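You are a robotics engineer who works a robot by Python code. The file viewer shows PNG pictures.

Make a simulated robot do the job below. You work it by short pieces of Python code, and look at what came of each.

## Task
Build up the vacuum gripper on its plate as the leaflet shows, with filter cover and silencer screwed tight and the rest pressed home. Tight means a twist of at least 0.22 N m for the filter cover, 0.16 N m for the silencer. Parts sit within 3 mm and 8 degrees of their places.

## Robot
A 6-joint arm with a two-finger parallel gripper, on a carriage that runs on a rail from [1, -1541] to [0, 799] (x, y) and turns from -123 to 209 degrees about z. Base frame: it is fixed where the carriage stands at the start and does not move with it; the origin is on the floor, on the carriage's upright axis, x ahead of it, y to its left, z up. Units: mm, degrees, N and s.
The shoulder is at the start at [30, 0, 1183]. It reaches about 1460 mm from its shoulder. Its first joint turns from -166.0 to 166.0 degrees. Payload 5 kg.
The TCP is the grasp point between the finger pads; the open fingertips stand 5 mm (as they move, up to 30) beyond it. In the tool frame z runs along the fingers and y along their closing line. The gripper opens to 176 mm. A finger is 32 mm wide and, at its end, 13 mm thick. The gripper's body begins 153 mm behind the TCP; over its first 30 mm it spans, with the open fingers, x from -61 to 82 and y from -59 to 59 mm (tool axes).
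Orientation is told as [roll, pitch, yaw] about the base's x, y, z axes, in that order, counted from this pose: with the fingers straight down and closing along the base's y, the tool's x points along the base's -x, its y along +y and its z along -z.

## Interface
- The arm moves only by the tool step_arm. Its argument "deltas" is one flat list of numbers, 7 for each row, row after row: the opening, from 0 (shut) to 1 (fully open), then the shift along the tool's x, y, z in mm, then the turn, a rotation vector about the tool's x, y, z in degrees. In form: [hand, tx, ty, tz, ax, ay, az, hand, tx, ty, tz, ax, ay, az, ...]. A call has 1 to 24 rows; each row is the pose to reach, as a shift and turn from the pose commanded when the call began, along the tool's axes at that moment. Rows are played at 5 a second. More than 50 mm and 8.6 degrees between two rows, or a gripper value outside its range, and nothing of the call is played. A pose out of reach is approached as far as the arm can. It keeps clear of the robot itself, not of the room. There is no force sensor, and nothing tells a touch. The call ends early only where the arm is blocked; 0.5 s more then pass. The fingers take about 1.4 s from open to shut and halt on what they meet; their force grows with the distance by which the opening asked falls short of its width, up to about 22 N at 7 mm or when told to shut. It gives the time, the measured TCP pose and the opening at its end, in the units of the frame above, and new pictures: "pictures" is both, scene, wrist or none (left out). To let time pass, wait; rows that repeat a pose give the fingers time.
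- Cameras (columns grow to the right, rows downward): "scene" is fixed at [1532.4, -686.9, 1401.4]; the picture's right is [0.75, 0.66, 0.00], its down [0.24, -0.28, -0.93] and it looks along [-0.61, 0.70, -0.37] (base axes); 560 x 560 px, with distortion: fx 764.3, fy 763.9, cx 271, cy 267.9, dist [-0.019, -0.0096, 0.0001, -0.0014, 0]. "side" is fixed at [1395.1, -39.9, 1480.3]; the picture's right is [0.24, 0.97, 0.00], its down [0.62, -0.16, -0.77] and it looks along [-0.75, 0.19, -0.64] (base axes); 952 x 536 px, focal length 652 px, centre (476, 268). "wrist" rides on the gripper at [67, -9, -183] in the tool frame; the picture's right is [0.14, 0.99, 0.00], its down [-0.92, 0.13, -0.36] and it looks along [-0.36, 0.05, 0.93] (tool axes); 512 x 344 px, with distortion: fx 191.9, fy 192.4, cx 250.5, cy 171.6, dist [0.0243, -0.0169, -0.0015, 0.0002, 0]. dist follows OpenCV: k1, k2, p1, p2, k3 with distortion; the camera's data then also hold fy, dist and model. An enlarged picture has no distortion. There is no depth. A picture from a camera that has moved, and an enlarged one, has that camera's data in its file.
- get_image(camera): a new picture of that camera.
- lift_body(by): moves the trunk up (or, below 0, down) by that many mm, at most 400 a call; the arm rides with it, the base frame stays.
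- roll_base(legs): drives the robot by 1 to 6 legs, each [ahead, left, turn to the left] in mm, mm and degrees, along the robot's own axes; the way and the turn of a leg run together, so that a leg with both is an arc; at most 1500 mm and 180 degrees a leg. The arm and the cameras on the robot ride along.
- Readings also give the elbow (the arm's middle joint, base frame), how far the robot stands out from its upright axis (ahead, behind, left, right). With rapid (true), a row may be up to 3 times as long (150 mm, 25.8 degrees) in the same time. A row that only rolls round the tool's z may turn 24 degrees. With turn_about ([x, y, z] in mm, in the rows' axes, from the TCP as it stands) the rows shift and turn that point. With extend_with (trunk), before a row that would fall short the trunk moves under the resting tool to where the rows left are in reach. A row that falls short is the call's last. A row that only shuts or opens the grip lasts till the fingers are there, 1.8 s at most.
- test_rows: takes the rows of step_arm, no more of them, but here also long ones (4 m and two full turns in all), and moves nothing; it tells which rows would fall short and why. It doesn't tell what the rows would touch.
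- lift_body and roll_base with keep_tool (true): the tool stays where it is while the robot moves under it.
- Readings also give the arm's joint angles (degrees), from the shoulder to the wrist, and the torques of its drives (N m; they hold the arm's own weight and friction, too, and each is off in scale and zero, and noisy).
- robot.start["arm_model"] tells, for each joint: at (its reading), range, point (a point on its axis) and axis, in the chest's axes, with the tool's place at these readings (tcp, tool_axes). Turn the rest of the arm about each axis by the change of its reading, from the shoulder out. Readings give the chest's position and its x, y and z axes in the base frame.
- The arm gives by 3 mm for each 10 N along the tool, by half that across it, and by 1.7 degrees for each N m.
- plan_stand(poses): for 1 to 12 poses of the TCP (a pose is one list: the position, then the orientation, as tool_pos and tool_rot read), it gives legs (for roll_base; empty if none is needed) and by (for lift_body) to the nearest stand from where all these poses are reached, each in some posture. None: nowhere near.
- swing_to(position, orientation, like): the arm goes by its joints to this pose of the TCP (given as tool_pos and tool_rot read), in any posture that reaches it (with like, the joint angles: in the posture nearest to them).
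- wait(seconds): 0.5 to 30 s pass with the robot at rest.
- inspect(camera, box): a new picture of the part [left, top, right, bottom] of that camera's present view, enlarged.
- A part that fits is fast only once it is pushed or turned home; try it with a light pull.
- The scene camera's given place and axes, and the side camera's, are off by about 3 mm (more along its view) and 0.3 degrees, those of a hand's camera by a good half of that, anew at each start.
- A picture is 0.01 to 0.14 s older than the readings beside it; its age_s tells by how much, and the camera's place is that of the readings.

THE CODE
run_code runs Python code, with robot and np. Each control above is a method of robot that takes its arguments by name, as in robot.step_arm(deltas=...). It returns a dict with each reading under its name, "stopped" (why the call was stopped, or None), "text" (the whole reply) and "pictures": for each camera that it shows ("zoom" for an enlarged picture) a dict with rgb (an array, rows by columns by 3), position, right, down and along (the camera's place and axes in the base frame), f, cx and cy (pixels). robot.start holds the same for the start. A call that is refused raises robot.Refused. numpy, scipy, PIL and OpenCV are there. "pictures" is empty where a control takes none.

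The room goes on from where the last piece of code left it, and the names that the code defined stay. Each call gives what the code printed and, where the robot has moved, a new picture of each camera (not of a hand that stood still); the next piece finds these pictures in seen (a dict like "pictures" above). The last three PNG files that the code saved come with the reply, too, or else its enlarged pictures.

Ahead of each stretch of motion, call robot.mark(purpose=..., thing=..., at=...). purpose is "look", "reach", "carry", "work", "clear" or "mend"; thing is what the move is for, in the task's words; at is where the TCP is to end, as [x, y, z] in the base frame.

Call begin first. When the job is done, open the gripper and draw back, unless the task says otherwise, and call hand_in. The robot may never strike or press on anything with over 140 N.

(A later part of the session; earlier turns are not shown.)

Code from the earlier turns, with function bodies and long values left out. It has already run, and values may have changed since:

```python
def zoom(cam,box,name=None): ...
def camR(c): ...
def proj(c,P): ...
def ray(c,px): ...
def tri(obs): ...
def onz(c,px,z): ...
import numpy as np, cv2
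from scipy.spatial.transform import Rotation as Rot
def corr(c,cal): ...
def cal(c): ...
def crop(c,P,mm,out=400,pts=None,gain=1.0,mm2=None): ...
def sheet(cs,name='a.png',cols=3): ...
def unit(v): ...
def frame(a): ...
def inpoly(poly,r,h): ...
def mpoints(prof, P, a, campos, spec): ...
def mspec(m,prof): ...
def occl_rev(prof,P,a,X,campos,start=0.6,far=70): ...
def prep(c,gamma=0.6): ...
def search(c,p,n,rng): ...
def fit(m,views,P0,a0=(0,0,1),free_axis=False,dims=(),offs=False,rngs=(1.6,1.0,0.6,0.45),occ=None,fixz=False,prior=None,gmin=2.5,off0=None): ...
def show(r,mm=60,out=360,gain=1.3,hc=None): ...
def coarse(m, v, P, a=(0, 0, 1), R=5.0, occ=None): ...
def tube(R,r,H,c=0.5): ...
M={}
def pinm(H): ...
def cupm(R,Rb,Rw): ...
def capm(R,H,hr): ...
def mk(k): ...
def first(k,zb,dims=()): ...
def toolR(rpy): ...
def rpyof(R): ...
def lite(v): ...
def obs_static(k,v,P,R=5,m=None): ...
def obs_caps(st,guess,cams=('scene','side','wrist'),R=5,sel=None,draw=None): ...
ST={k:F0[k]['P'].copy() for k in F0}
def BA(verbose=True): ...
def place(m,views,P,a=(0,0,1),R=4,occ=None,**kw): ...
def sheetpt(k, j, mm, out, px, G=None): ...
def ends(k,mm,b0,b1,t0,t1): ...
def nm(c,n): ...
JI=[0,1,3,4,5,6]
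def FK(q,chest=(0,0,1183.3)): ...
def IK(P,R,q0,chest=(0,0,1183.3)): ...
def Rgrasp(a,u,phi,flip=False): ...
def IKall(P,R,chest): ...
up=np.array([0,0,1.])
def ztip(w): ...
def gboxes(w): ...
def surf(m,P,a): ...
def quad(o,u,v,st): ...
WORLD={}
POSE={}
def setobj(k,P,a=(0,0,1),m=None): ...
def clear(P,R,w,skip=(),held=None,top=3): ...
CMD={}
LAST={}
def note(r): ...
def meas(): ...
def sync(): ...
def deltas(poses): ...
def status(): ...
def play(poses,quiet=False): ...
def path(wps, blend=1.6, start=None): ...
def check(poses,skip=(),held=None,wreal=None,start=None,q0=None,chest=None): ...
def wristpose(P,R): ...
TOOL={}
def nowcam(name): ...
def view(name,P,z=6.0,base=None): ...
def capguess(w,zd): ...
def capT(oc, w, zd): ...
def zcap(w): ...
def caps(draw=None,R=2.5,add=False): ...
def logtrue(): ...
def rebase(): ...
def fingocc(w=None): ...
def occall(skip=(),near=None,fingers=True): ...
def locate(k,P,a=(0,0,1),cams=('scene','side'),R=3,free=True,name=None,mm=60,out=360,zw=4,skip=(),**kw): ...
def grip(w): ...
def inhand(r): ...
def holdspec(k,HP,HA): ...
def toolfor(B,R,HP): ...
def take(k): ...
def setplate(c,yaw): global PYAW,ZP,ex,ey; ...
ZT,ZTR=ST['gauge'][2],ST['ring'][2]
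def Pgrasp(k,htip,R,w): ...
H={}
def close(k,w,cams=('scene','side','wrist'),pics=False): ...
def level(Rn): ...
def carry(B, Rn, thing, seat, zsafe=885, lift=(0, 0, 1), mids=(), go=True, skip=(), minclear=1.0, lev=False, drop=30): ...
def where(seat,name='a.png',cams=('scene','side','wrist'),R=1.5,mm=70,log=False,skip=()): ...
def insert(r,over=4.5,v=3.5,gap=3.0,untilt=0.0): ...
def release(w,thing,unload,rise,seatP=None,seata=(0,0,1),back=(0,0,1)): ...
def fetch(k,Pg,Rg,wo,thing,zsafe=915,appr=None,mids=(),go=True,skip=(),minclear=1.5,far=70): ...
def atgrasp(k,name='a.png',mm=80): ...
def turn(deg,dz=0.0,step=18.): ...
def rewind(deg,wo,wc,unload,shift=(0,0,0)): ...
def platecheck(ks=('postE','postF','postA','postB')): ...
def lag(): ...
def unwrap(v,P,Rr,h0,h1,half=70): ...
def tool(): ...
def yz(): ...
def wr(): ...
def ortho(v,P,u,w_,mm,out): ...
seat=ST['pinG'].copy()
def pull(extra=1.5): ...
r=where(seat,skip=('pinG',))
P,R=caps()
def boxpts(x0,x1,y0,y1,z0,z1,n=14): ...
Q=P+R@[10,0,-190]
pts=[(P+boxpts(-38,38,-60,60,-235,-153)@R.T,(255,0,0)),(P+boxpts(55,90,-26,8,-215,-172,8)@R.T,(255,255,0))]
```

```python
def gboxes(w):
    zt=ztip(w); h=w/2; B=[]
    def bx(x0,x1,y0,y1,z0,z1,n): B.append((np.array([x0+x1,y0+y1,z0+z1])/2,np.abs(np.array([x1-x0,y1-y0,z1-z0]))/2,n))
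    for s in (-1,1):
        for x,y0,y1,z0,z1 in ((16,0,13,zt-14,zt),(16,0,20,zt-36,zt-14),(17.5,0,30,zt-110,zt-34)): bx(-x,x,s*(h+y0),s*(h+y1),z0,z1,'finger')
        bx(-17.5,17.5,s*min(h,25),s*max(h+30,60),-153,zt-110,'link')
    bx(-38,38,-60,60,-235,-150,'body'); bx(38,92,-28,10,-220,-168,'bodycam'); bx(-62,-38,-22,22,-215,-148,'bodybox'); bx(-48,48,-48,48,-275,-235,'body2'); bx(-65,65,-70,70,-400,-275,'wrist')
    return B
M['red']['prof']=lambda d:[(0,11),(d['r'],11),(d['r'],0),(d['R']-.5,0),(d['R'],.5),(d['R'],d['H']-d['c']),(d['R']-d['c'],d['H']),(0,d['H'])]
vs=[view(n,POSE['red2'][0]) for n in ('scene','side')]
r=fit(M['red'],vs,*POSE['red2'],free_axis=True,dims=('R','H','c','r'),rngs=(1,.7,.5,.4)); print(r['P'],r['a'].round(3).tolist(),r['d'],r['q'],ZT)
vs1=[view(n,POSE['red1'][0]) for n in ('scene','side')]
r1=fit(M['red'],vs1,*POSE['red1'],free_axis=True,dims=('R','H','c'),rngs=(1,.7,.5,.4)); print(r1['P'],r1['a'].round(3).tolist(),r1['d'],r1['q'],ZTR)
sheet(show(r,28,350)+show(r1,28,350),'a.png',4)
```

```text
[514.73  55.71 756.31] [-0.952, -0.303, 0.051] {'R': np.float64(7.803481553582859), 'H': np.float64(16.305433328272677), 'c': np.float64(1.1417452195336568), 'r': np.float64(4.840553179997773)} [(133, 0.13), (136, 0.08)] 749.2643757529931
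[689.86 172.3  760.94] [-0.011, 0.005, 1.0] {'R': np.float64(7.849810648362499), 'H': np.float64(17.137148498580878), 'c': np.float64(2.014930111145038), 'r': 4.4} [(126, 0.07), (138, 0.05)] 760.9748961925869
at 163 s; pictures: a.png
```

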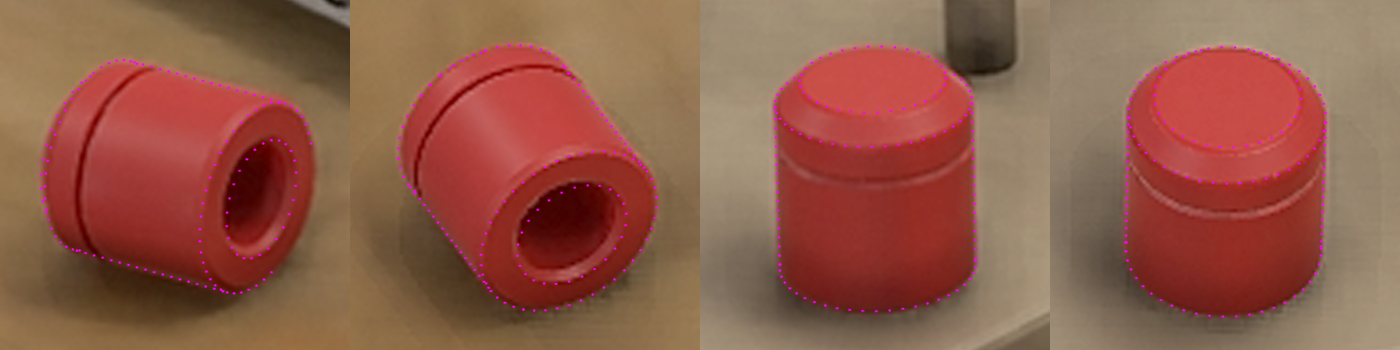

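```python
M['red']={'d':dict(R=7.87,H=17.14,c=2.0,r=4.25,hg=12.),'prof':lambda d:[(0,11),(d['r'],11),(d['r'],.5),(d['r']+.5,0),(d['R']-.5,0),(d['R'],.5),(d['R'],d['hg']),(d['R'],d['H']-d['c']),(d['R']-d['c'],d['H']),(0,d['H'])],'circ':[2,5,6,7,8],'sil':[5,6]}
r1=fit(M['red'],vs1,*POSE['red1'],dims=('hg',),rngs=(1,.7,.5,.4)); print(r1['P'],r1['d'],r1['q']); M['red']['d']['hg']=float(r1['d']['hg']); setobj('red1',r1['P'])
a=unit([-.952,-.303,0]); r=fit(M['red'],vs,[514.6,55.8,ZT+8],a,free_axis=True,rngs=(.8,.6,.5,.4)); print(r['P'],r['a'].round(3).tolist(),r['q'])
sheet(show(r,28,350),'a.png',4)
a=unit(np.r_[r['a'][:2],0]); c=r['P']+8*r['a']; setobj('red2',np.r_[(c-8*a)[:2],ZT+8],a)
def redgrasp(phi,m=1.2,mt=0.7):
    Pb,a=POSE['red2']; th=np.radians(90-phi); R=Rgrasp(a,up,phi)
    hT=16*np.cos(th)+m; uT=-8+mt+16*np.sin(th)
    T=Pb+hT*a+uT*up; return T-R[:,2]*(ztip(16)+0.3),R
ch=np.array(LAST['chest position'])
for phi in (73,77,80,83):
    Pg,Rg=redgrasp(phi); Pb,a=POSE['red2']; hp=Rg.T@(Pb-Pg)
    q,e=IK(Pg,Rg,np.array([-25,60,140,0,-25,-170.]),ch)
    print(phi,'pick',q.round(1),clear(Pg,Rg,26,skip=('red2',)))
    for ang in (205,210,215,220,225):
        R1=Rgrasp(up,[np.cos(np.radians(ang)),np.sin(np.radians(ang)),0],phi); P1=ST['pin1']-R1@hp
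        q,e=IK(P1,R1,np.array([-18,77,120,-16,-90,-5.]),ch)
        print('    ',ang,q.round(),clear(P1,R1,24,skip=('pin1',),top=4))
```

```text
[689.76 172.34 760.97] {'R': 7.87, 'H': 17.14, 'c': 2.0, 'r': 4.25, 'hg': np.float64(12.10430035989068)} [(151, 0.08), (168, 0.06)]
[514.75  55.42 756.81] [-0.964, -0.265, -0.013] [(150, 0.11), (151, 0.06)]
73 pick [ -26.3   63.   146.1    4.5  -46.  -172.6] [(0.6, 'table', 'finger'), (5.0, 'tray', 'finger'), (30.2, 'tanring', 'finger')]
     205 [-24.  77. 122.  -1. -92.  -0.] [(1.2, 'plate', 'finger'), (6.8, 'blue2', 'bodycam'), (11.2, 'postA', 'finger'), (24.5, 'tray', 'bodycam')]
     210 [-21.  77. 122.  -9. -92.  -3.] [(1.1, 'plate', 'finger'), (8.2, 'blue2', 'bodycam'), (8.5, 'postA', 'finger'), (24.3, 'cover', 'finger')]
     215 [-18.  77. 121. -16. -90.  -5.] [(1.2, 'plate', 'finger'), (6.1, 'postA', 'finger'), (16.7, 'blue2', 'bodycam'), (22.2, 'cover', 'finger')]
     220 [-15.  77. 120. -24. -88.  -7.] [(1.2, 'plate', 'finger'), (3.3, 'postA', 'finger'), (20.1, 'cover', 'finger'), (26.0, 'tray', 'bodycam')]
     225 [-12.  76. 118. -31. -85.  -8.] [(0.2, 'postA', 'finger'), (1.2, 'plate', 'finger'), (18.2, 'cover', 'finger'), (25.0, 'ring', 'finger')]
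77 pick [ -25.7   61.3  143.7    3.8  -37.9 -172.9] [(0.7, 'table', 'finger'), (5.1, 'tray', 'finger'), (30.1, 'tanring', 'finger')]
     205 [-24.  79. 121.  -1. -97.  -0.] [(0.5, 'blue2', 'bodycam'), (1.2, 'plate', 'finger'), (9.9, 'tray', 'bodycam'), (11.5, 'postA', 'finger')]
     210 [-21.  79. 121.  -9. -97.  -3.] [(1.2, 'plate', 'finger'), (2.1, 'blue2', 'bodycam'), (8.5, 'postA', 'finger'), (9.9, 'tray', 'bodycam')]
     215 [-18.  79. 120. -17. -95.  -6.] [(1.2, 'plate', 'finger'), (6.1, 'postA', 'finger'), (9.9, 'tray', 'bodycam'), (12.0, 'blue2', 'bodycam')]
     220 [-15.  79. 119. -25. -93.  -7.] [(1.2, 'plate', 'finger'), (3.3, 'postA', 'finger'), (11.7, 'tray', 'bodycam'), (20.1, 'cover', 'finger')]
     225 [-12.  79. 117. -32. -90.  -8.] [(0.2, 'postA', 'finger'), (1.2, 'plate', 'finger'), (18.2, 'cover', 'finger'), (21.6, 'table', 'bodycam')]
80 pick [ -25.3   60.3  141.8    3.3  -32.  -172.9] [(0.7, 'table', 'finger'), (5.2, 'tray', 'finger'), (29.3, 'tanring', 'finger')]
     205 [ -24.   81.  120.   -1. -101.   -0.] [(-3.6, 'blue2', 'bodycam'), (-0.9, 'tray', 'bodycam'), (1.2, 'plate', 'finger'), (9.4, 'sp2', 'body')]
     210 [ -21.   81.  119.   -9. -100.   -3.] [(-1.1, 'blue2', 'bodycam'), (-0.9, 'tray', 'bodycam'), (1.2, 'plate', 'finger'), (8.5, 'postA', 'finger')]
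     215 [-18.  81. 119. -17. -99.  -6.] [(-0.8, 'tray', 'bodycam'), (1.2, 'plate', 'finger'), (6.1, 'postA', 'finger'), (9.2, 'blue2', 'bodycam')]
     220 [-15.  81. 117. -25. -96.  -8.] [(1.2, 'plate', 'finger'), (3.3, 'postA', 'finger'), (3.7, 'tray', 'bodycam'), (10.7, 'table', 'bodycam')]
     225 [-12.  80. 116. -33. -94.  -9.] [(0.2, 'postA', 'finger'), (1.2, 'plate', 'finger'), (10.7, 'table', 'bodycam'), (17.0, 'blue2', 'body')]
83 pick [ -24.9   59.5  139.8    2.6  -26.2 -172.9] [(0.7, 'table', 'finger'), (5.1, 'tray', 'finger'), (28.5, 'tanring', 'finger')]
     205 [ -24.   83.  118.   -1. -104.   -0.] [(-10.6, 'tray', 'bodycam'), (-7.2, 'blue2', 'bodycam'), (-0.1, 'table', 'bodycam'), (0.0, 'sp2', 'body')]
     210 [ -21.   83.  118.   -9. -104.   -3.] [(-10.6, 'tray', 'bodycam'), (-3.4, 'blue2', 'bodycam'), (-0.1, 'table', 'bodycam'), (1.2, 'plate', 'finger')]
     215 [ -18.   83.  117.  -18. -102.   -6.] [(-10.0, 'tray', 'bodycam'), (-0.1, 'table', 'bodycam'), (1.2, 'plate', 'finger'), (6.1, 'postA', 'finger')]
     220 [ -15.   82.  116.  -26. -100.   -8.] [(-0.1, 'table', 'bodycam'), (0.5, 'tray', 'bodycam'), (1.2, 'plate', 'finger'), (3.3, 'postA', 'finger')]
     225 [-12.  82. 115. -33. -97.  -9.] [(-0.1, 'table', 'bodycam'), (0.2, 'postA', 'finger'), (1.3, 'plate', 'finger'), (7.5, 'blue2', 'body')]
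at 163 s; pictures: a.png
```

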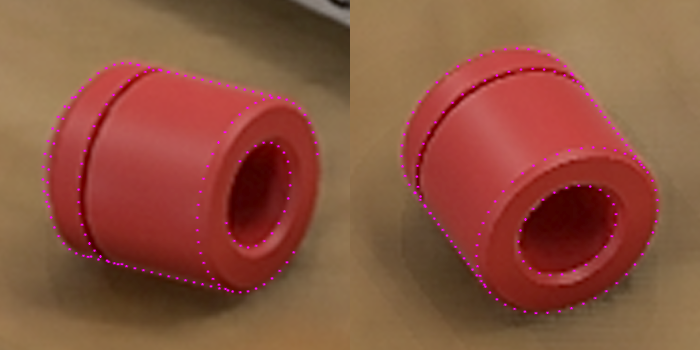

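```python
Pg,Rg=redgrasp(76,m=1.5,mt=0.5)
c=POSE['red2'][0]+8*POSE['red2'][1]; G=Rot.from_euler('z',-2.8,degrees=True).as_matrix(); Rg=G@Rg; Pg=c+G@(Pg-c)
P0,Rc=CMD['P'],CMD['R']
ps=path([(np.r_[P0[:2],905],None,None,30),(np.r_[P0[:2]+[-50,-18],918],None,None,45),(Pg+[90,20,105],Rg,27,45),(Pg+[28,3,58],None,None,35),(Pg+[5,0,20],None,None,22),(Pg+[0,0,3],None,None,10)])
q,dm,bad=check(ps,skip=('red2','table')); print(robot.test_rows(deltas=deltas(ps))['text'])
assert dm>2 and not bad
robot.mark(purpose='reach',thing='red cap',at=np.round(Pg,1).tolist()); play(ps)
atgrasp('red2',mm=60); P,R=tool(); print(P-Pg,np.degrees(Rot.from_matrix(R@Rg.T).as_rotvec()))
r=locate('red2',*POSE['red2'],cams=('scene','side','wrist'),R=0,name='b.png',mm=36,zw=6)
```

```text
18 rows; q min [ -27.   47.   69.  -28.  -39. -196.] max [ -22.   65.  145.   29.   47. -139.] step [ 1.  3.  9. 57.  9. 58.] LIMIT 
  clear [(4.5, 'tray', 'finger', 17), (22.2, 'postC', 'finger', 0), (22.6, 'postD', 'finger', 0), (26.9, 'cover', 'finger', 0), (29.7, 'tanring', 'finger', 17)]
would fall short: row 9, 10, 11, 12, 13, 14, 15, 16, 17, 18 (row 9: the arm can't take that pose from this posture; short by 28.0 mm and 1.0 degrees; another posture of the arm reaches the last pose; with extend_with the robot looks for a place from which the rows are in reach)
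Traceback (most recent call last):
  File "code63", line 7, in <module>
    assert dm>2 and not bad
           ^^^^^^^^^^^^^^^^
AssertionError
at 163 s; pictures: scene, wrist, side
```

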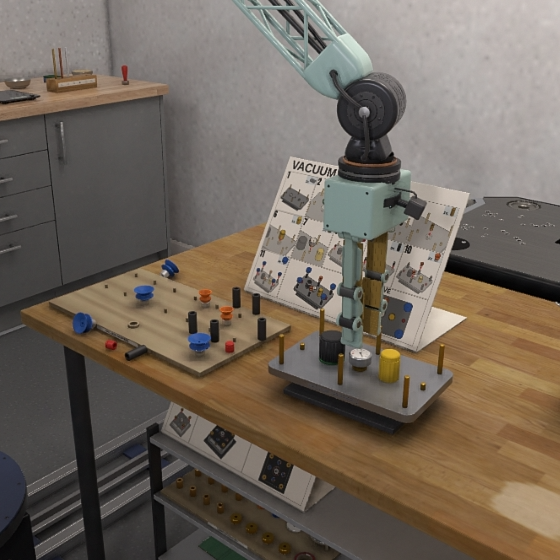

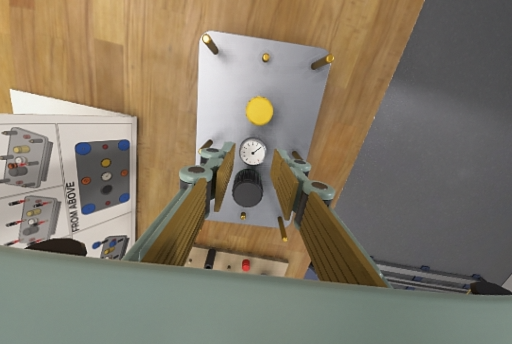

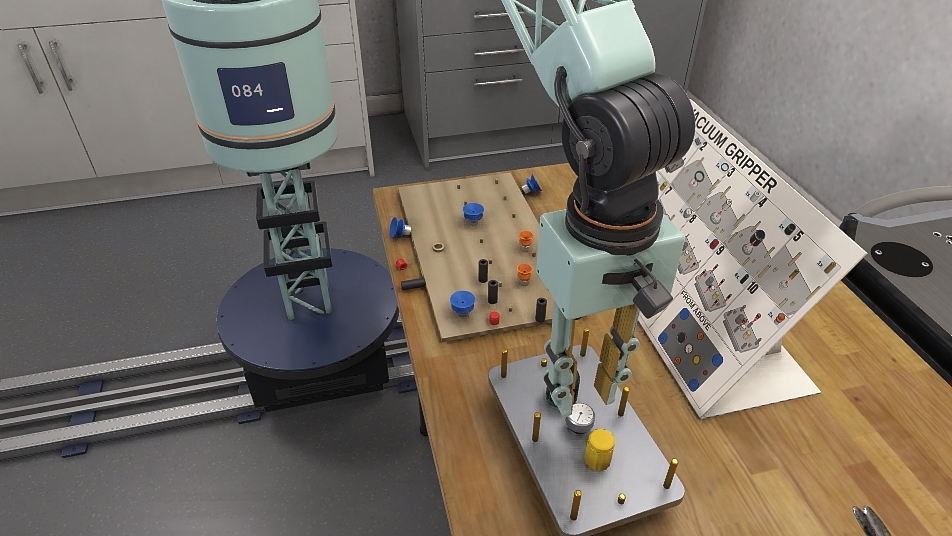

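```python
def qnow(): return np.array(LAST['joint angles'])[JI]
def jmids(A,B,qa0,qb0,n,w=None,v=45,zs=None,av=8.0):
    ch=np.array(LAST['chest position']); qa,ea=IK(*A,qa0,ch); qb,eb=IK(*B,qb0,ch); assert max(ea,eb)<0.5
    out=[]
    for i in range(1,n):
        s=i/n; P,R,_=FK(qa+(qb-qa)*s,ch); P[2]=A[0][2]+(B[0][2]-A[0][2])*s+(zs or 0)*np.sin(np.pi*s)
        U,S_,Vt=np.linalg.svd(R); out.append((P,U@Vt,None if w is None else w[0]+(w[1]-w[0])*s,v,av))
    print('qa',qa.round(),'qb',qb.round())
    return out+[(B[0],B[1],None if w is None else w[1],v,av)]
A=(np.r_[P0[:2]+[-25,-8],915],Rc); B=(Pg+[32,6,62],Rg)
ps=path([(np.r_[P0[:2],900],None,None,30),(A[0],None,None,40)]+jmids(A,B,qnow(),np.array([-25,60,140,0,-25,-170.]),8,w=(44,27),zs=25)+[(Pg+[5,0,20],None,None,22),(Pg+[0,0,3],None,None,10)])
q,dm,bad=check(ps,skip=('red2','table')); t=robot.test_rows(deltas=deltas(ps))['text']; print(t)
assert dm>2 and not bad and t.startswith('every')
robot.mark(purpose='reach',thing='red cap',at=np.round(Pg,1).tolist()); play(ps)
atgrasp('red2',mm=60); P,R=tool(); print(P-Pg,np.degrees(Rot.from_matrix(R@Rg.T).as_rotvec()))
r=locate('red2',*POSE['red2'],cams=('scene','side','wrist'),R=0,name='b.png',mm=36,zw=6)
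```

```text
qa [ -23.   61.   74.    0.   45. -162.] qb [ -25.   53.  143.    6.  -30. -173.]
17 rows; q min [ -27.   49.   69.   -6.  -39. -175.] max [ -22.   65.  145.   10.   46. -159.] step [ 0.  4.  9. 16.  8. 16.] LIMIT 
  clear [(4.5, 'tray', 'finger', 16), (22.1, 'postC', 'finger', 0), (22.7, 'postD', 'finger', 0), (26.4, 'cover', 'finger', 0), (29.7, 'tanring', 'finger', 16)]
every row is in reach
Traceback (most recent call last):
  File "code64", line 14, in <module>
    assert dm>2 and not bad and t.startswith('every')
           ^^^^^^^^^^^^^^^^^^^^^^^^^^^^^^^^^^^^^^^^^^
AssertionError
at 163 s; pictures: scene, wrist, side
```

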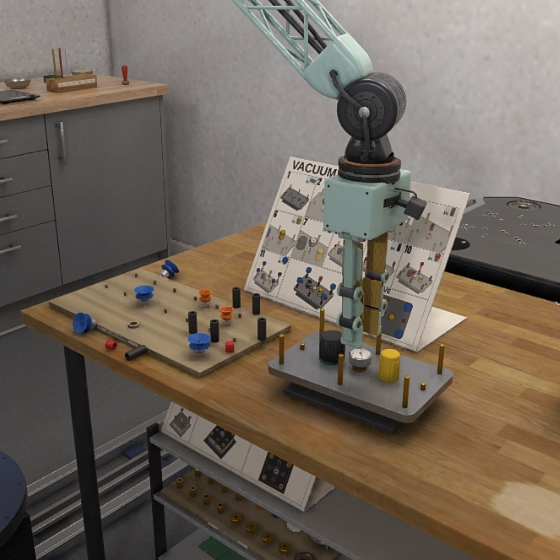

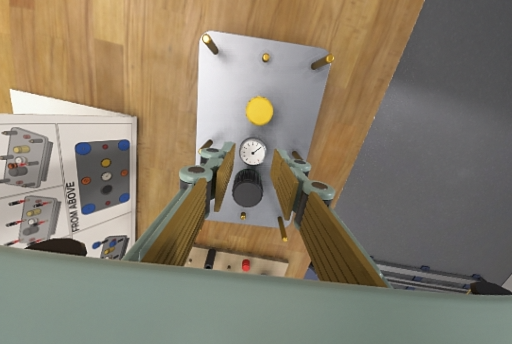

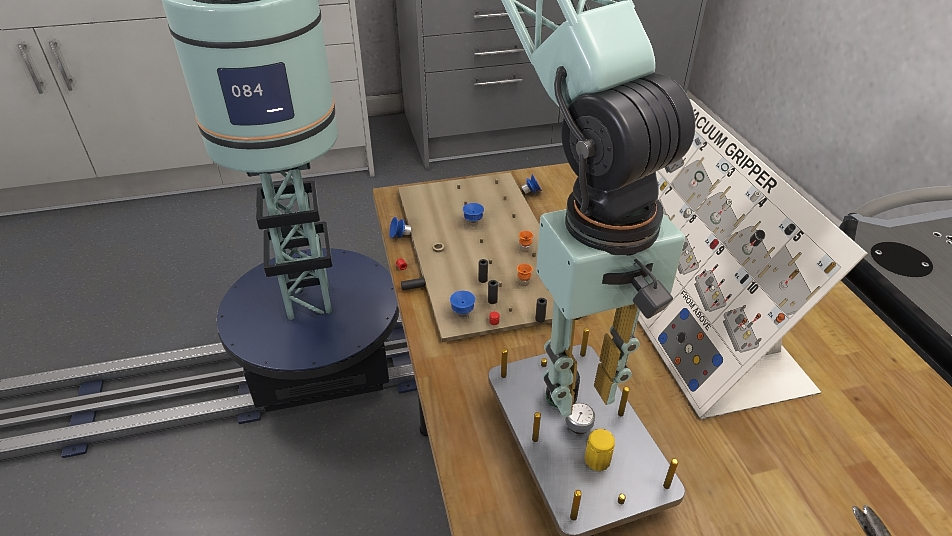

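```python
Rz=lambda d:Rot.from_euler('z',d,degrees=True).as_matrix()
B=(Pg+[32,10,62],Rg@Rz(8))
ps=path([(np.r_[P0[:2],900],None,None,30),(A[0],None,None,40)]+jmids(A,B,qnow(),np.array([-25,60,140,0,-25,-170.]),8,w=(44,27),zs=25)+[(Pg+[5,0,20],Rg,None,22),(Pg+[0,0,3],None,None,10)])
q,dm,bad=check(ps,skip=('red2','table')); t=robot.test_rows(deltas=deltas(ps))['text']; print(t,q)
assert dm>2 and not bad and t.startswith('every')
robot.mark(purpose='reach',thing='red cap',at=np.round(Pg,1).tolist()); play(ps)
atgrasp('red2',mm=60); P,R=tool(); print(P-Pg,np.degrees(Rot.from_matrix(R@Rg.T).as_rotvec()))
r=locate('red2',*POSE['red2'],cams=('scene','side','wrist'),R=0,name='b.png',mm=36,zw=6)
```

```text
qa [ -23.   61.   74.    0.   45. -162.] qb [ -26.   53.  143.    6.  -30. -165.]
17 rows; q min [ -27.   49.   69.   -6.  -39. -171.] max [ -22.   65.  145.   10.   46. -154.] step [ 0.  4.  9. 16.  8. 16.]  
  clear [(4.5, 'tray', 'finger', 16), (22.1, 'postC', 'finger', 0), (22.7, 'postD', 'finger', 0), (26.4, 'cover', 'finger', 0), (29.7, 'tanring', 'finger', 16)]
every row is in reach [ -26.5    61.34  144.42    5.28  -39.48 -170.52]
t 167.8 pos [490.3  50.1 784.8] rot [-0.1, 14.3, -167.8] w 28.1 | off cmd [-1.04  0.29 -0.16] [ 0.16 -0.27 -0.32] | q [-26.6, 61.6, 0.0, 144.5, 5.2, -40.1, -170.1] tq [0.14, -58.34, -5.93, 6.7, 0.43, -0.32, 0.65] stopped: None
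caps [4, 4, 4] err 0.04 tool [490.83  49.58 784.55] [  -0.11   14.29 -167.79] -read [ 0.53 -0.52 -0.25] -cmd [-0.51 -0.23 -0.41] [ 0.17 -0.26 -0.31] w 27.74 zd -15.60
part in tool [17.12 -0.59 32.52] [-0.968, 0.054, -0.247]
[-0.51 -0.23  2.59] [ 0.17 -0.26 -0.31]
red2 at [514.68  55.56 756.83] tilt [-0.965, -0.262, -0.002] [(111, 0.09), (156, 0.07), (129, 0.11)]
at 168 s; pictures: scene, wrist, side, a.png, b.png
```

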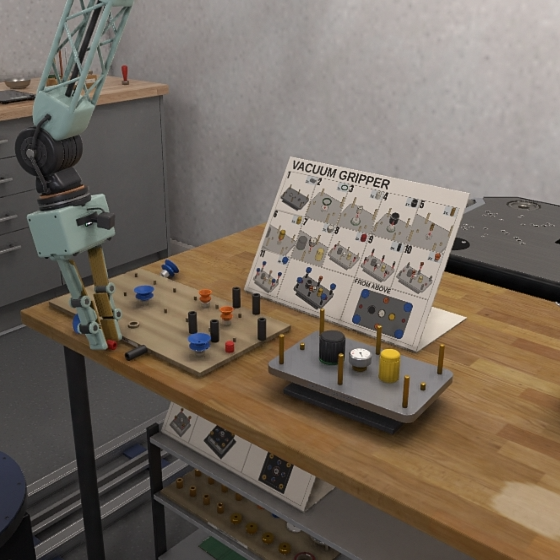

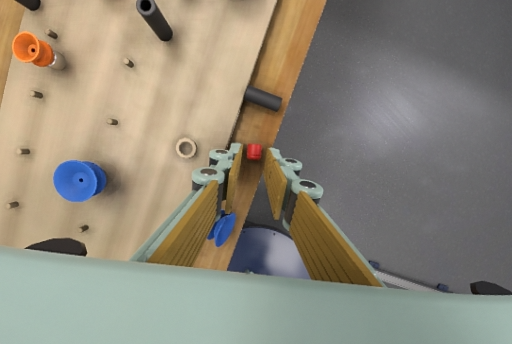

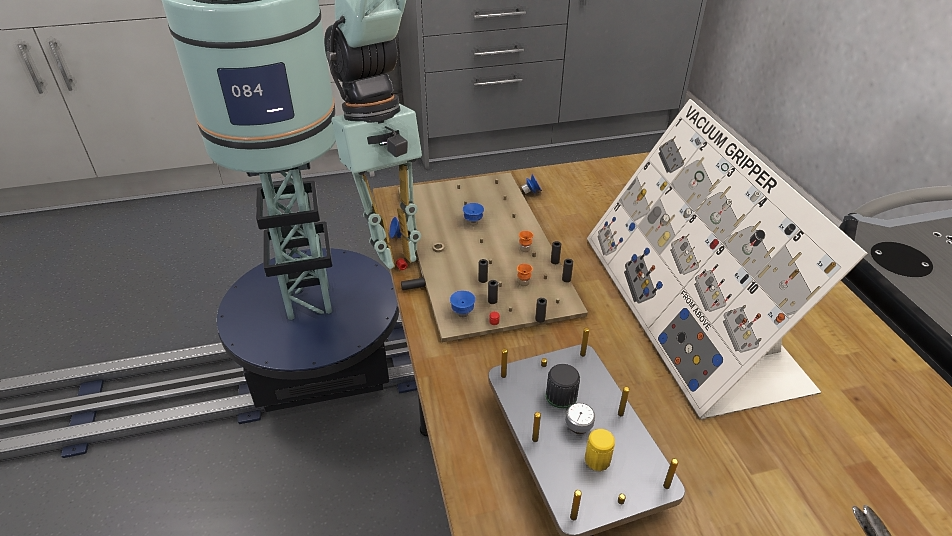

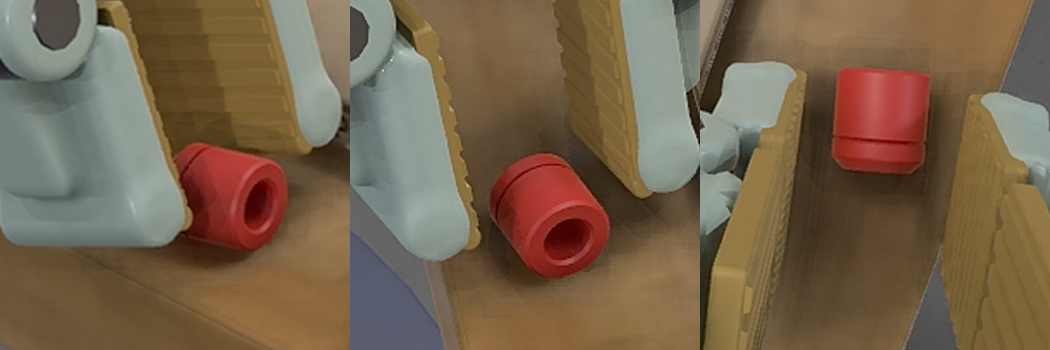

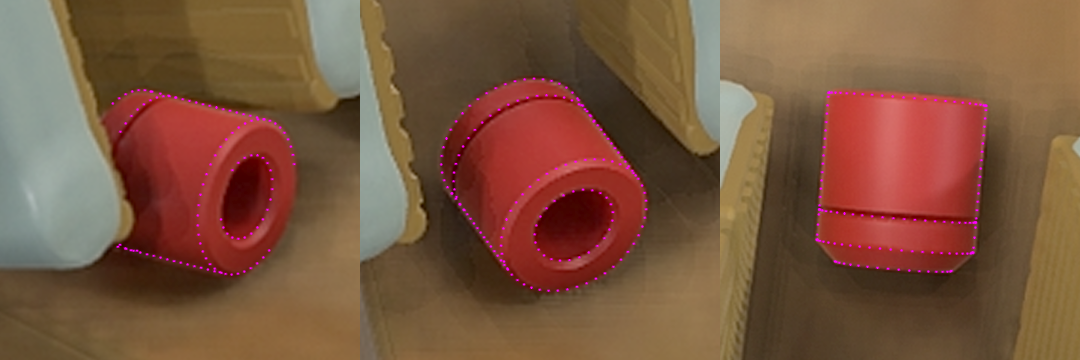

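```python
setobj('red2',r['P'],unit(np.r_[r['a'][:2],0]))
P,R=tool(); d=Pg-P+[0,0.1,-0.4]
play([(CMD['P']+d*0.6,CMD['R'],CMD['w']),(CMD['P']+d,CMD['R'],23)],quiet=True)
r=close('red2',5); sheet(show(r,40,400),'a.png')
```

```text
t 169.6 pos [492.5  50.7 782. ] rot [-0.2, 14.2, -167.3] w 15.8 | off cmd [0.65 0.56 0.04] [ 0.23 -0.15  0.21] | q [-26.5, 61.9, 0.0, 144.3, 5.0, -40.1, -170.4] tq [-1.32, -57.15, -6.42, 7.76, 0.41, -0.27, 0.78] stopped: None
caps [4, 4, 4] err 0.08 tool [491.63  50.2  781.85] [  -0.14   14.28 -167.31] -read [-0.87 -0.5  -0.15] -cmd [-0.22  0.05 -0.12] [ 0.19 -0.24  0.19] w 15.33 zd -16.46
red2 at [514.8   55.83 758.07] tilt [-0.969, -0.247, -0.019] [(91, 0.06), (109, 0.08), (65, 0.09)]
in hand [17.25 -0.33 28.93] [-0.9733, 0.027, -0.2281]
at 170 s; pictures: scene, wrist, side, a.png
```

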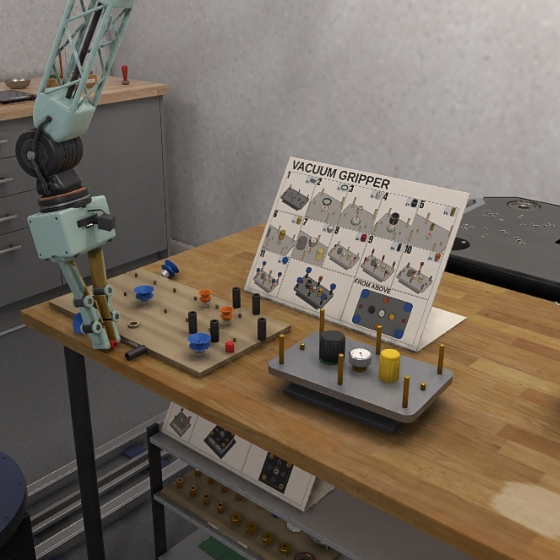

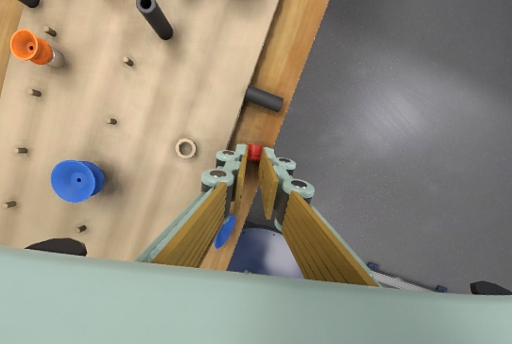

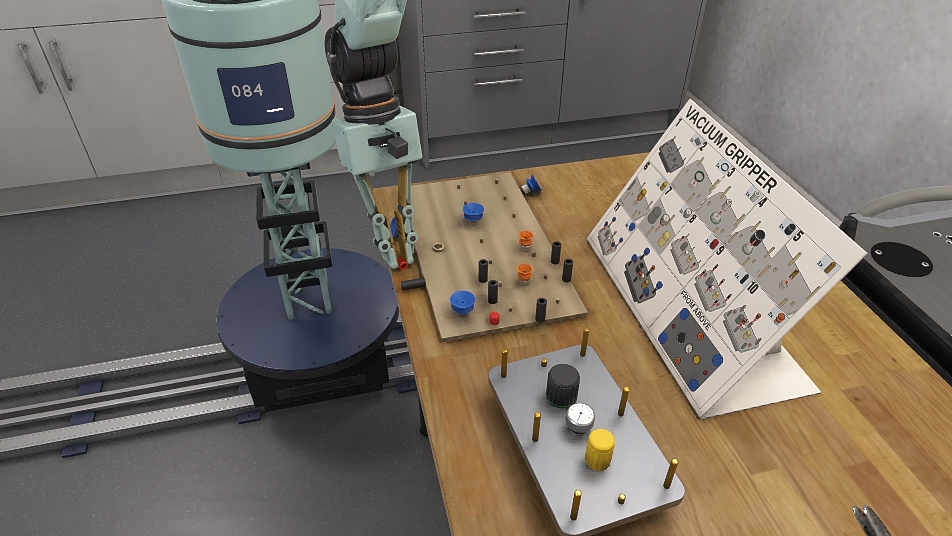

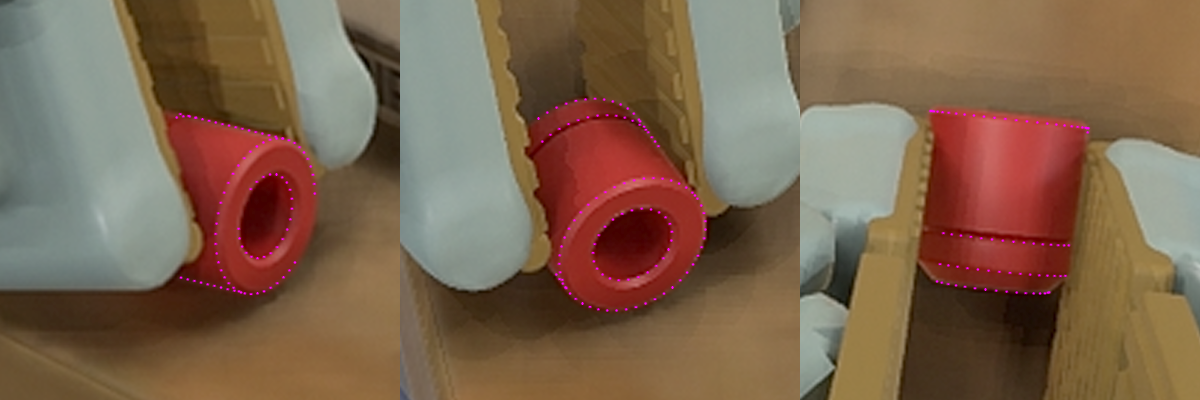

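```python
H['a']=unit([-0.973,0.012,-0.229])
seat=ST['pin1'].copy(); ang=np.radians(214)
R1=level(Rgrasp(up,[np.cos(ang),np.sin(ang),0],76.8)); Ph=seat+[0,0,15.5]-R1@H['p']; P0,Rc=CMD['P'],CMD['R']
A=(P0+[40,10,85],Rc@Rz(12)); B=(Ph+[-8,-6,62],R1)
wps=[(P0+[2,0,16],None,None,11),(A[0],A[1],None,30)]+jmids(A,B,qnow(),np.array([-18,79,120,-17,-95,-6.]),14,zs=45,av=8.3)+[(Ph+[0,0,28],None,None,25),(Ph,None,None,12)]
ps=path(wps); q,dm,bad=check(ps[1:],held=holdspec('red2',H['p'],H['a']),wreal=16,start=ps[0],skip=('table',))
for i in (0,len(ps)//2): pass
print(clear(*ps[-1][:2],16,top=6), min(clear(p[0],p[1],16,skip=[k for k in WORLD if k!='table'])[0][0] if clear(p[0],p[1],16,skip=[k for k in WORLD if k!='table']) else 99 for p in ps[2:]))
t=robot.test_rows(deltas=deltas(ps[:24]))['text']; print(t)
```

```text
qa [ -25.   50.  142.    7.  -27. -162.] qb [-18.  72. 126. -16. -94.  -4.]
29 rows; q min [ -26.   49.  121.  -16.  -95. -170.] max [-18.  78. 145.   6. -28.  -4.] step [0. 3. 2. 1. 4. 8.]  
  clear [(4.4, 'pin1', 'held', 28), (10.5, 'postA', 'finger', 28), (11.0, 'tray', 'finger', 0), (11.8, 'blue2', 'bodycam', 28), (15.5, 'plate', 'held', 28)]
[(7.6, 'pin1', 'finger'), (10.5, 'postA', 'finger'), (11.8, 'blue2', 'bodycam'), (16.5, 'plate', 'finger'), (24.3, 'cover', 'finger'), (26.2, 'tray', 'bodycam')] 34.6
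every row is in reach
at 170 s; pictures: scene, wrist, side
```

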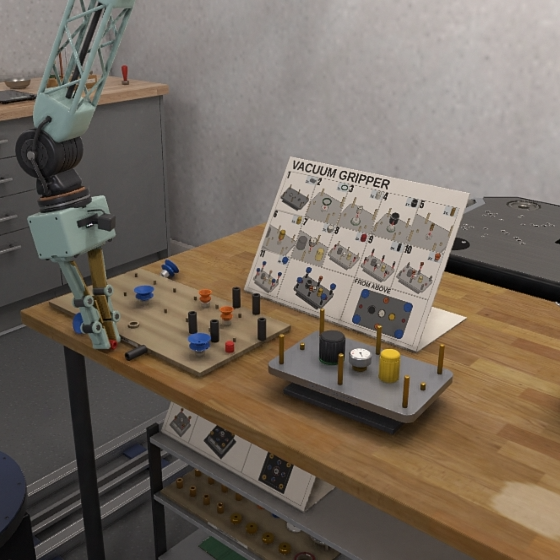

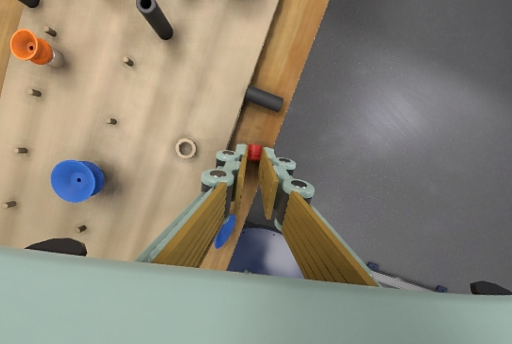

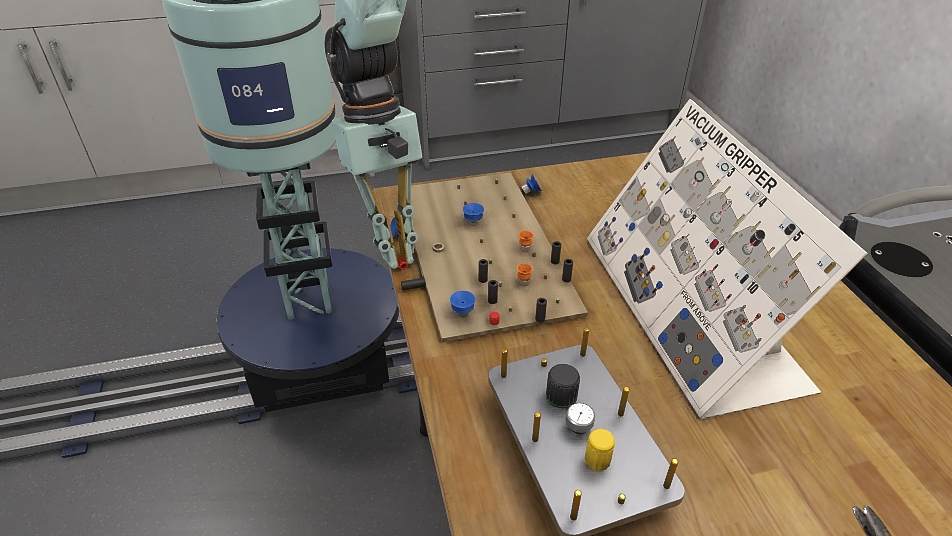

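```python
robot.mark(purpose='carry',thing='red cap',at=np.round(seat-R1@H['p'],1).tolist()); play(ps)
r=where(seat,log=False,mm=50)
P,R=tool(); Q=P+R@[60,-9,-190]
sheet([crop(view('scene',Q,3),Q,220,500,gain=1.3),crop(view('side',Q,3),Q,220,500,gain=1.3)],'b.png')
```

```text
t 176.5 pos [806.4 192.5 837.9] rot [2.7, -76.8, 31.3] w 15.4 | off cmd [ 0.14  0.26 -0.21] [-0.03 -0.09 -0.07] | q [-18.5, 77.8, 0.0, 121.0, -15.2, -94.9, -4.3] tq [-0.51, -68.33, -6.19, 0.77, -0.07, -2.55, 0.81] stopped: None
caps [4, 4, 4] err 0.07 tool [805.5  192.   837.24] [  2.39 -76.81  31.66] -read [-0.9  -0.5  -0.66] -cmd [-0.76 -0.24 -0.87] [-0.08 -0.14 -0.01] w 15.34 zd -16.65
red2 at [825.41 205.42 813.62] tilt [-0.98  1.02] [(56, 0.07), (79, 0.05), (73, 0.17)]
in hand [17.53 -0.23 28.77] [-0.9722, 0.0338, -0.2319]
from seat [-0.95 -0.31 14.43]
at 176 s; pictures: scene, wrist, side, a.png, b.png
```

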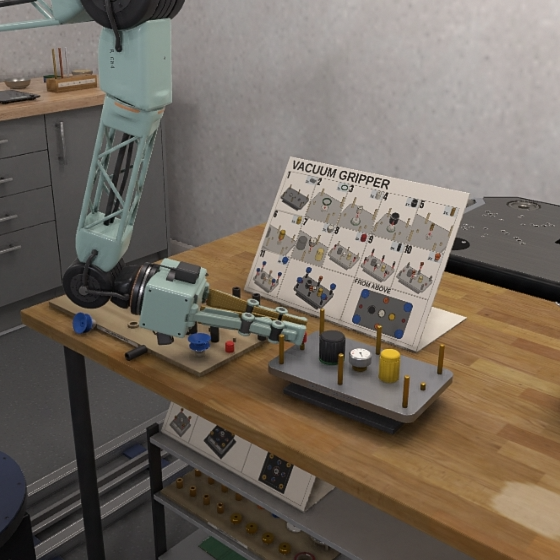

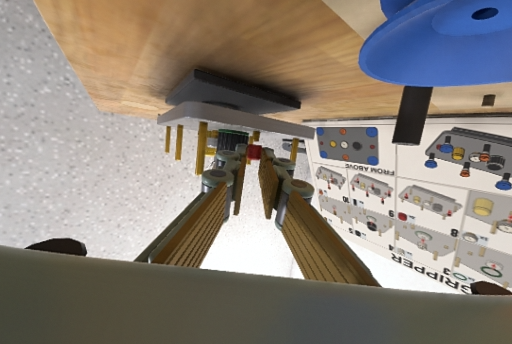

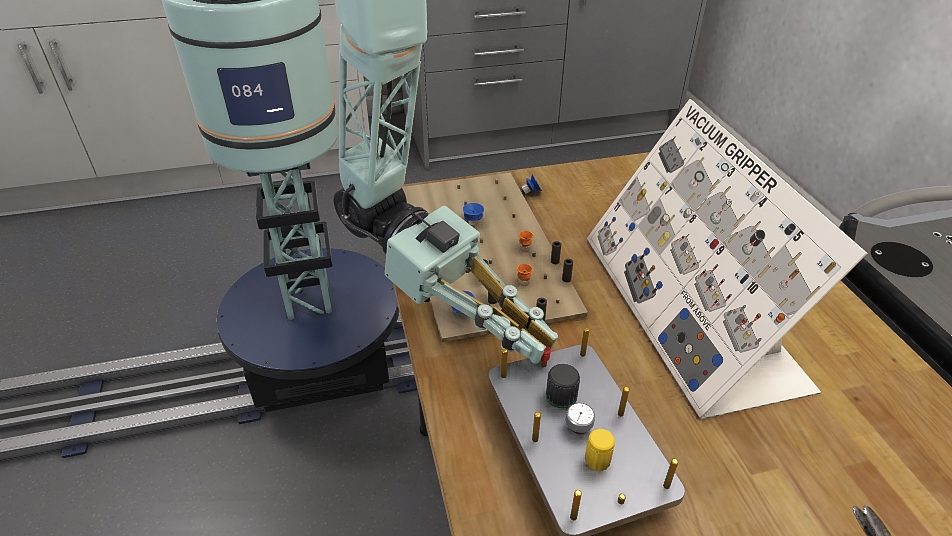

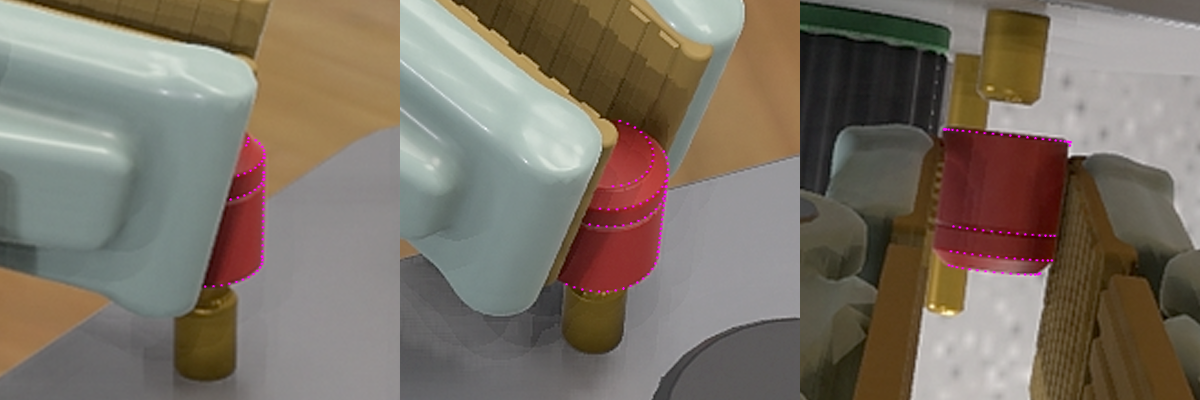

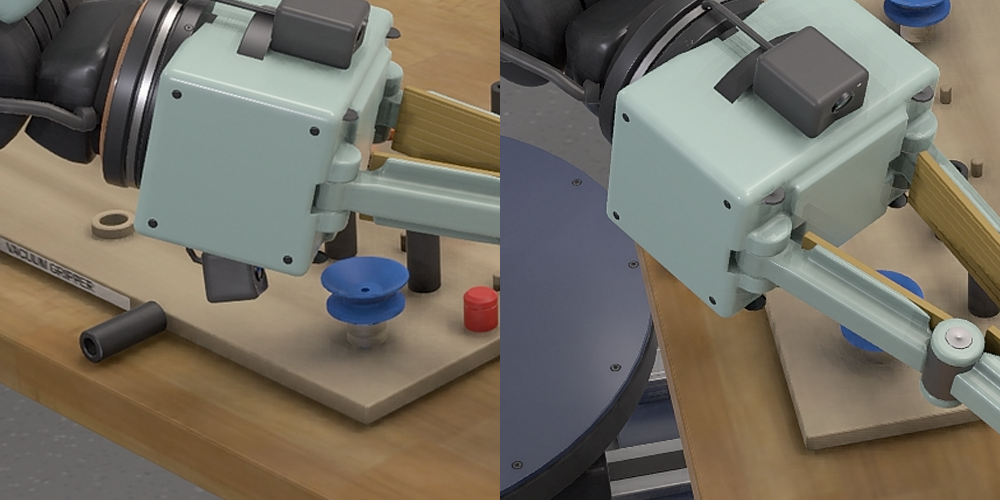

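```python
insert(r,over=2.5,v=2.5,gap=2); r=where(seat,mm=50,skip=('pin1',))
```

```text
t 178.4 pos [806.5 193.5 823.3] rot [2.9, -77.0, 31.1] w 15.4 | off cmd [-0.71  0.95  2.11] [ 0.12 -0.24 -0.08] | q [-18.5, 79.2, 0.0, 119.8, -15.2, -95.3, -4.4] tq [-0.84, -62.51, -6.85, 2.91, 0.0, -1.07, 0.87] stopped: None
caps [4, 4, 4] err 0.11 tool [806.08 192.31 822.53] [  2.9  -77.02  31.17] -read [-0.42 -1.19 -0.77] -cmd [-1.12 -0.24  1.34] [ 0.12 -0.25 -0.01] w 15.26 zd -16.64
red2 at [826.14 205.72 798.96] tilt [-1.15  1.26] [(56, 0.07), (79, 0.06), (71, 0.15)]
in hand [17.55 -0.36 28.8 ] [-0.9727, 0.0408, -0.2285]
from seat [-0.22 -0.   -0.23]
at 178 s; pictures: scene, wrist, side, a.png
```

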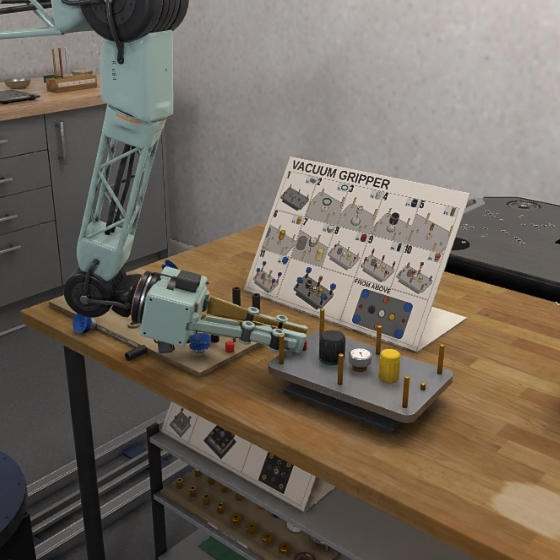

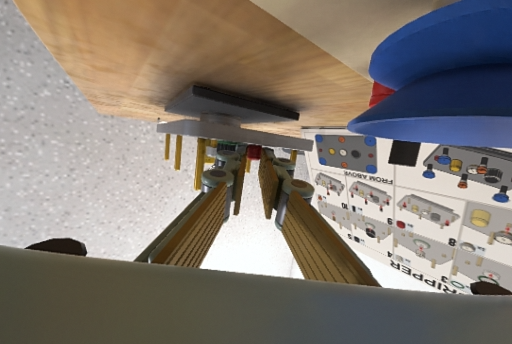

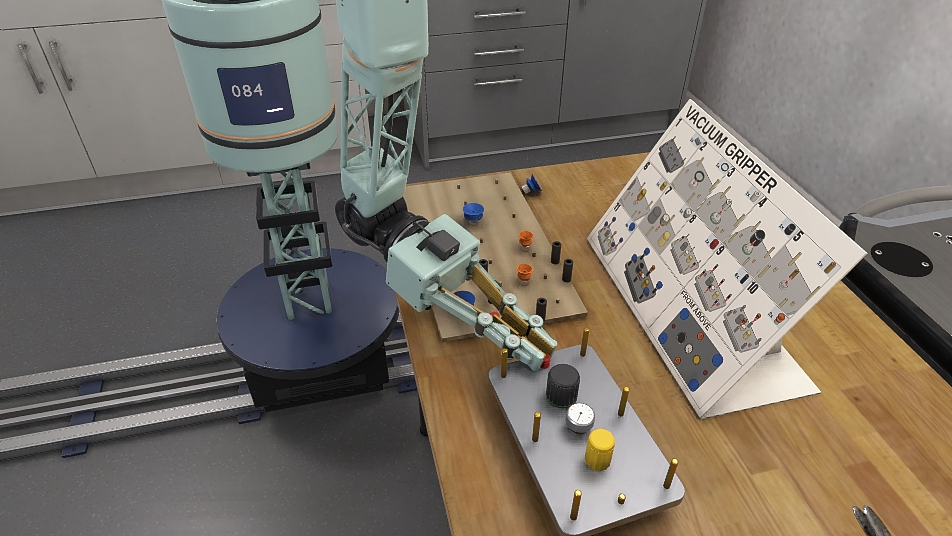

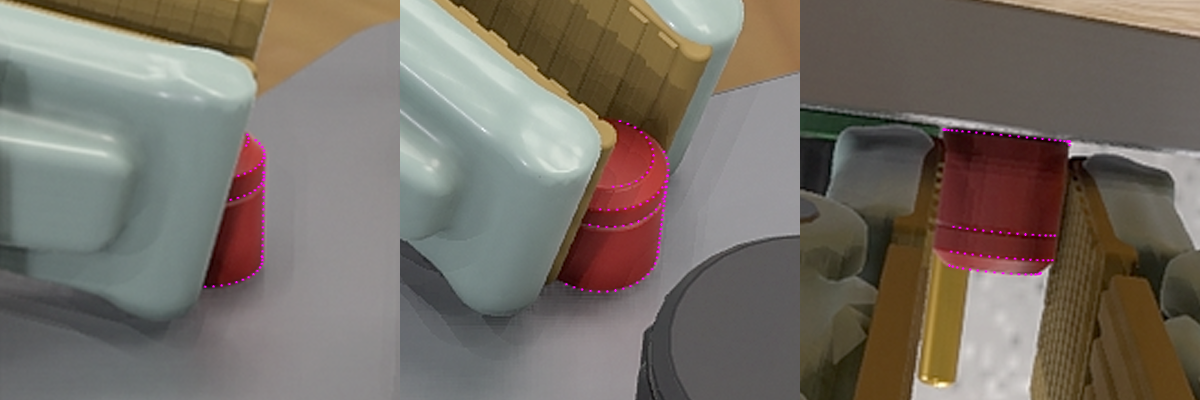

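```python
robot.mark(purpose='work',thing='red cap',at=np.round(TOOL['P'],1).tolist())
pull(2.4); r=where(seat,mm=50,skip=('pin1',))
```

```text
t 179.1 pos [806.2 193.9 822.9] rot [2.7, -76.6, 31.3] w 15.4 | off cmd [-1.01  1.35 -2.03] [-0.13  0.08 -0.07] | q [-18.5, 79.0, 0.0, 120.0, -15.1, -95.0, -4.4] tq [-0.75, -68.9, -7.11, 2.79, 0.02, -2.79, 0.57] stopped: None
caps [4, 4, 4] err 0.12 tool [806.03 192.26 823.22] [  2.5  -76.69  31.51] -read [-0.17 -1.64  0.32] -cmd [-1.18 -0.28 -1.7 ] [-0.12 -0.02 -0.06] w 15.31 zd -16.63
tool rose by 0.6955108191212958
caps [4, 4, 4] err 0.12 tool [806.01 192.25 823.23] [  2.33 -76.69  31.69] -read [-0.19 -1.65  0.33] -cmd [-1.19 -0.29 -1.7 ] [-0.15 -0.04 -0.04] w 15.40 zd -16.61
red2 at [826.02 205.61 799.67] tilt [-0.57  1.07] [(56, 0.07), (80, 0.06), (70, 0.14)]
in hand [17.39 -0.32 28.83] [-0.9732, 0.0305, -0.2278]
from seat [-0.33 -0.12  0.47]
at 179 s; pictures: scene, wrist, side, a.png
```

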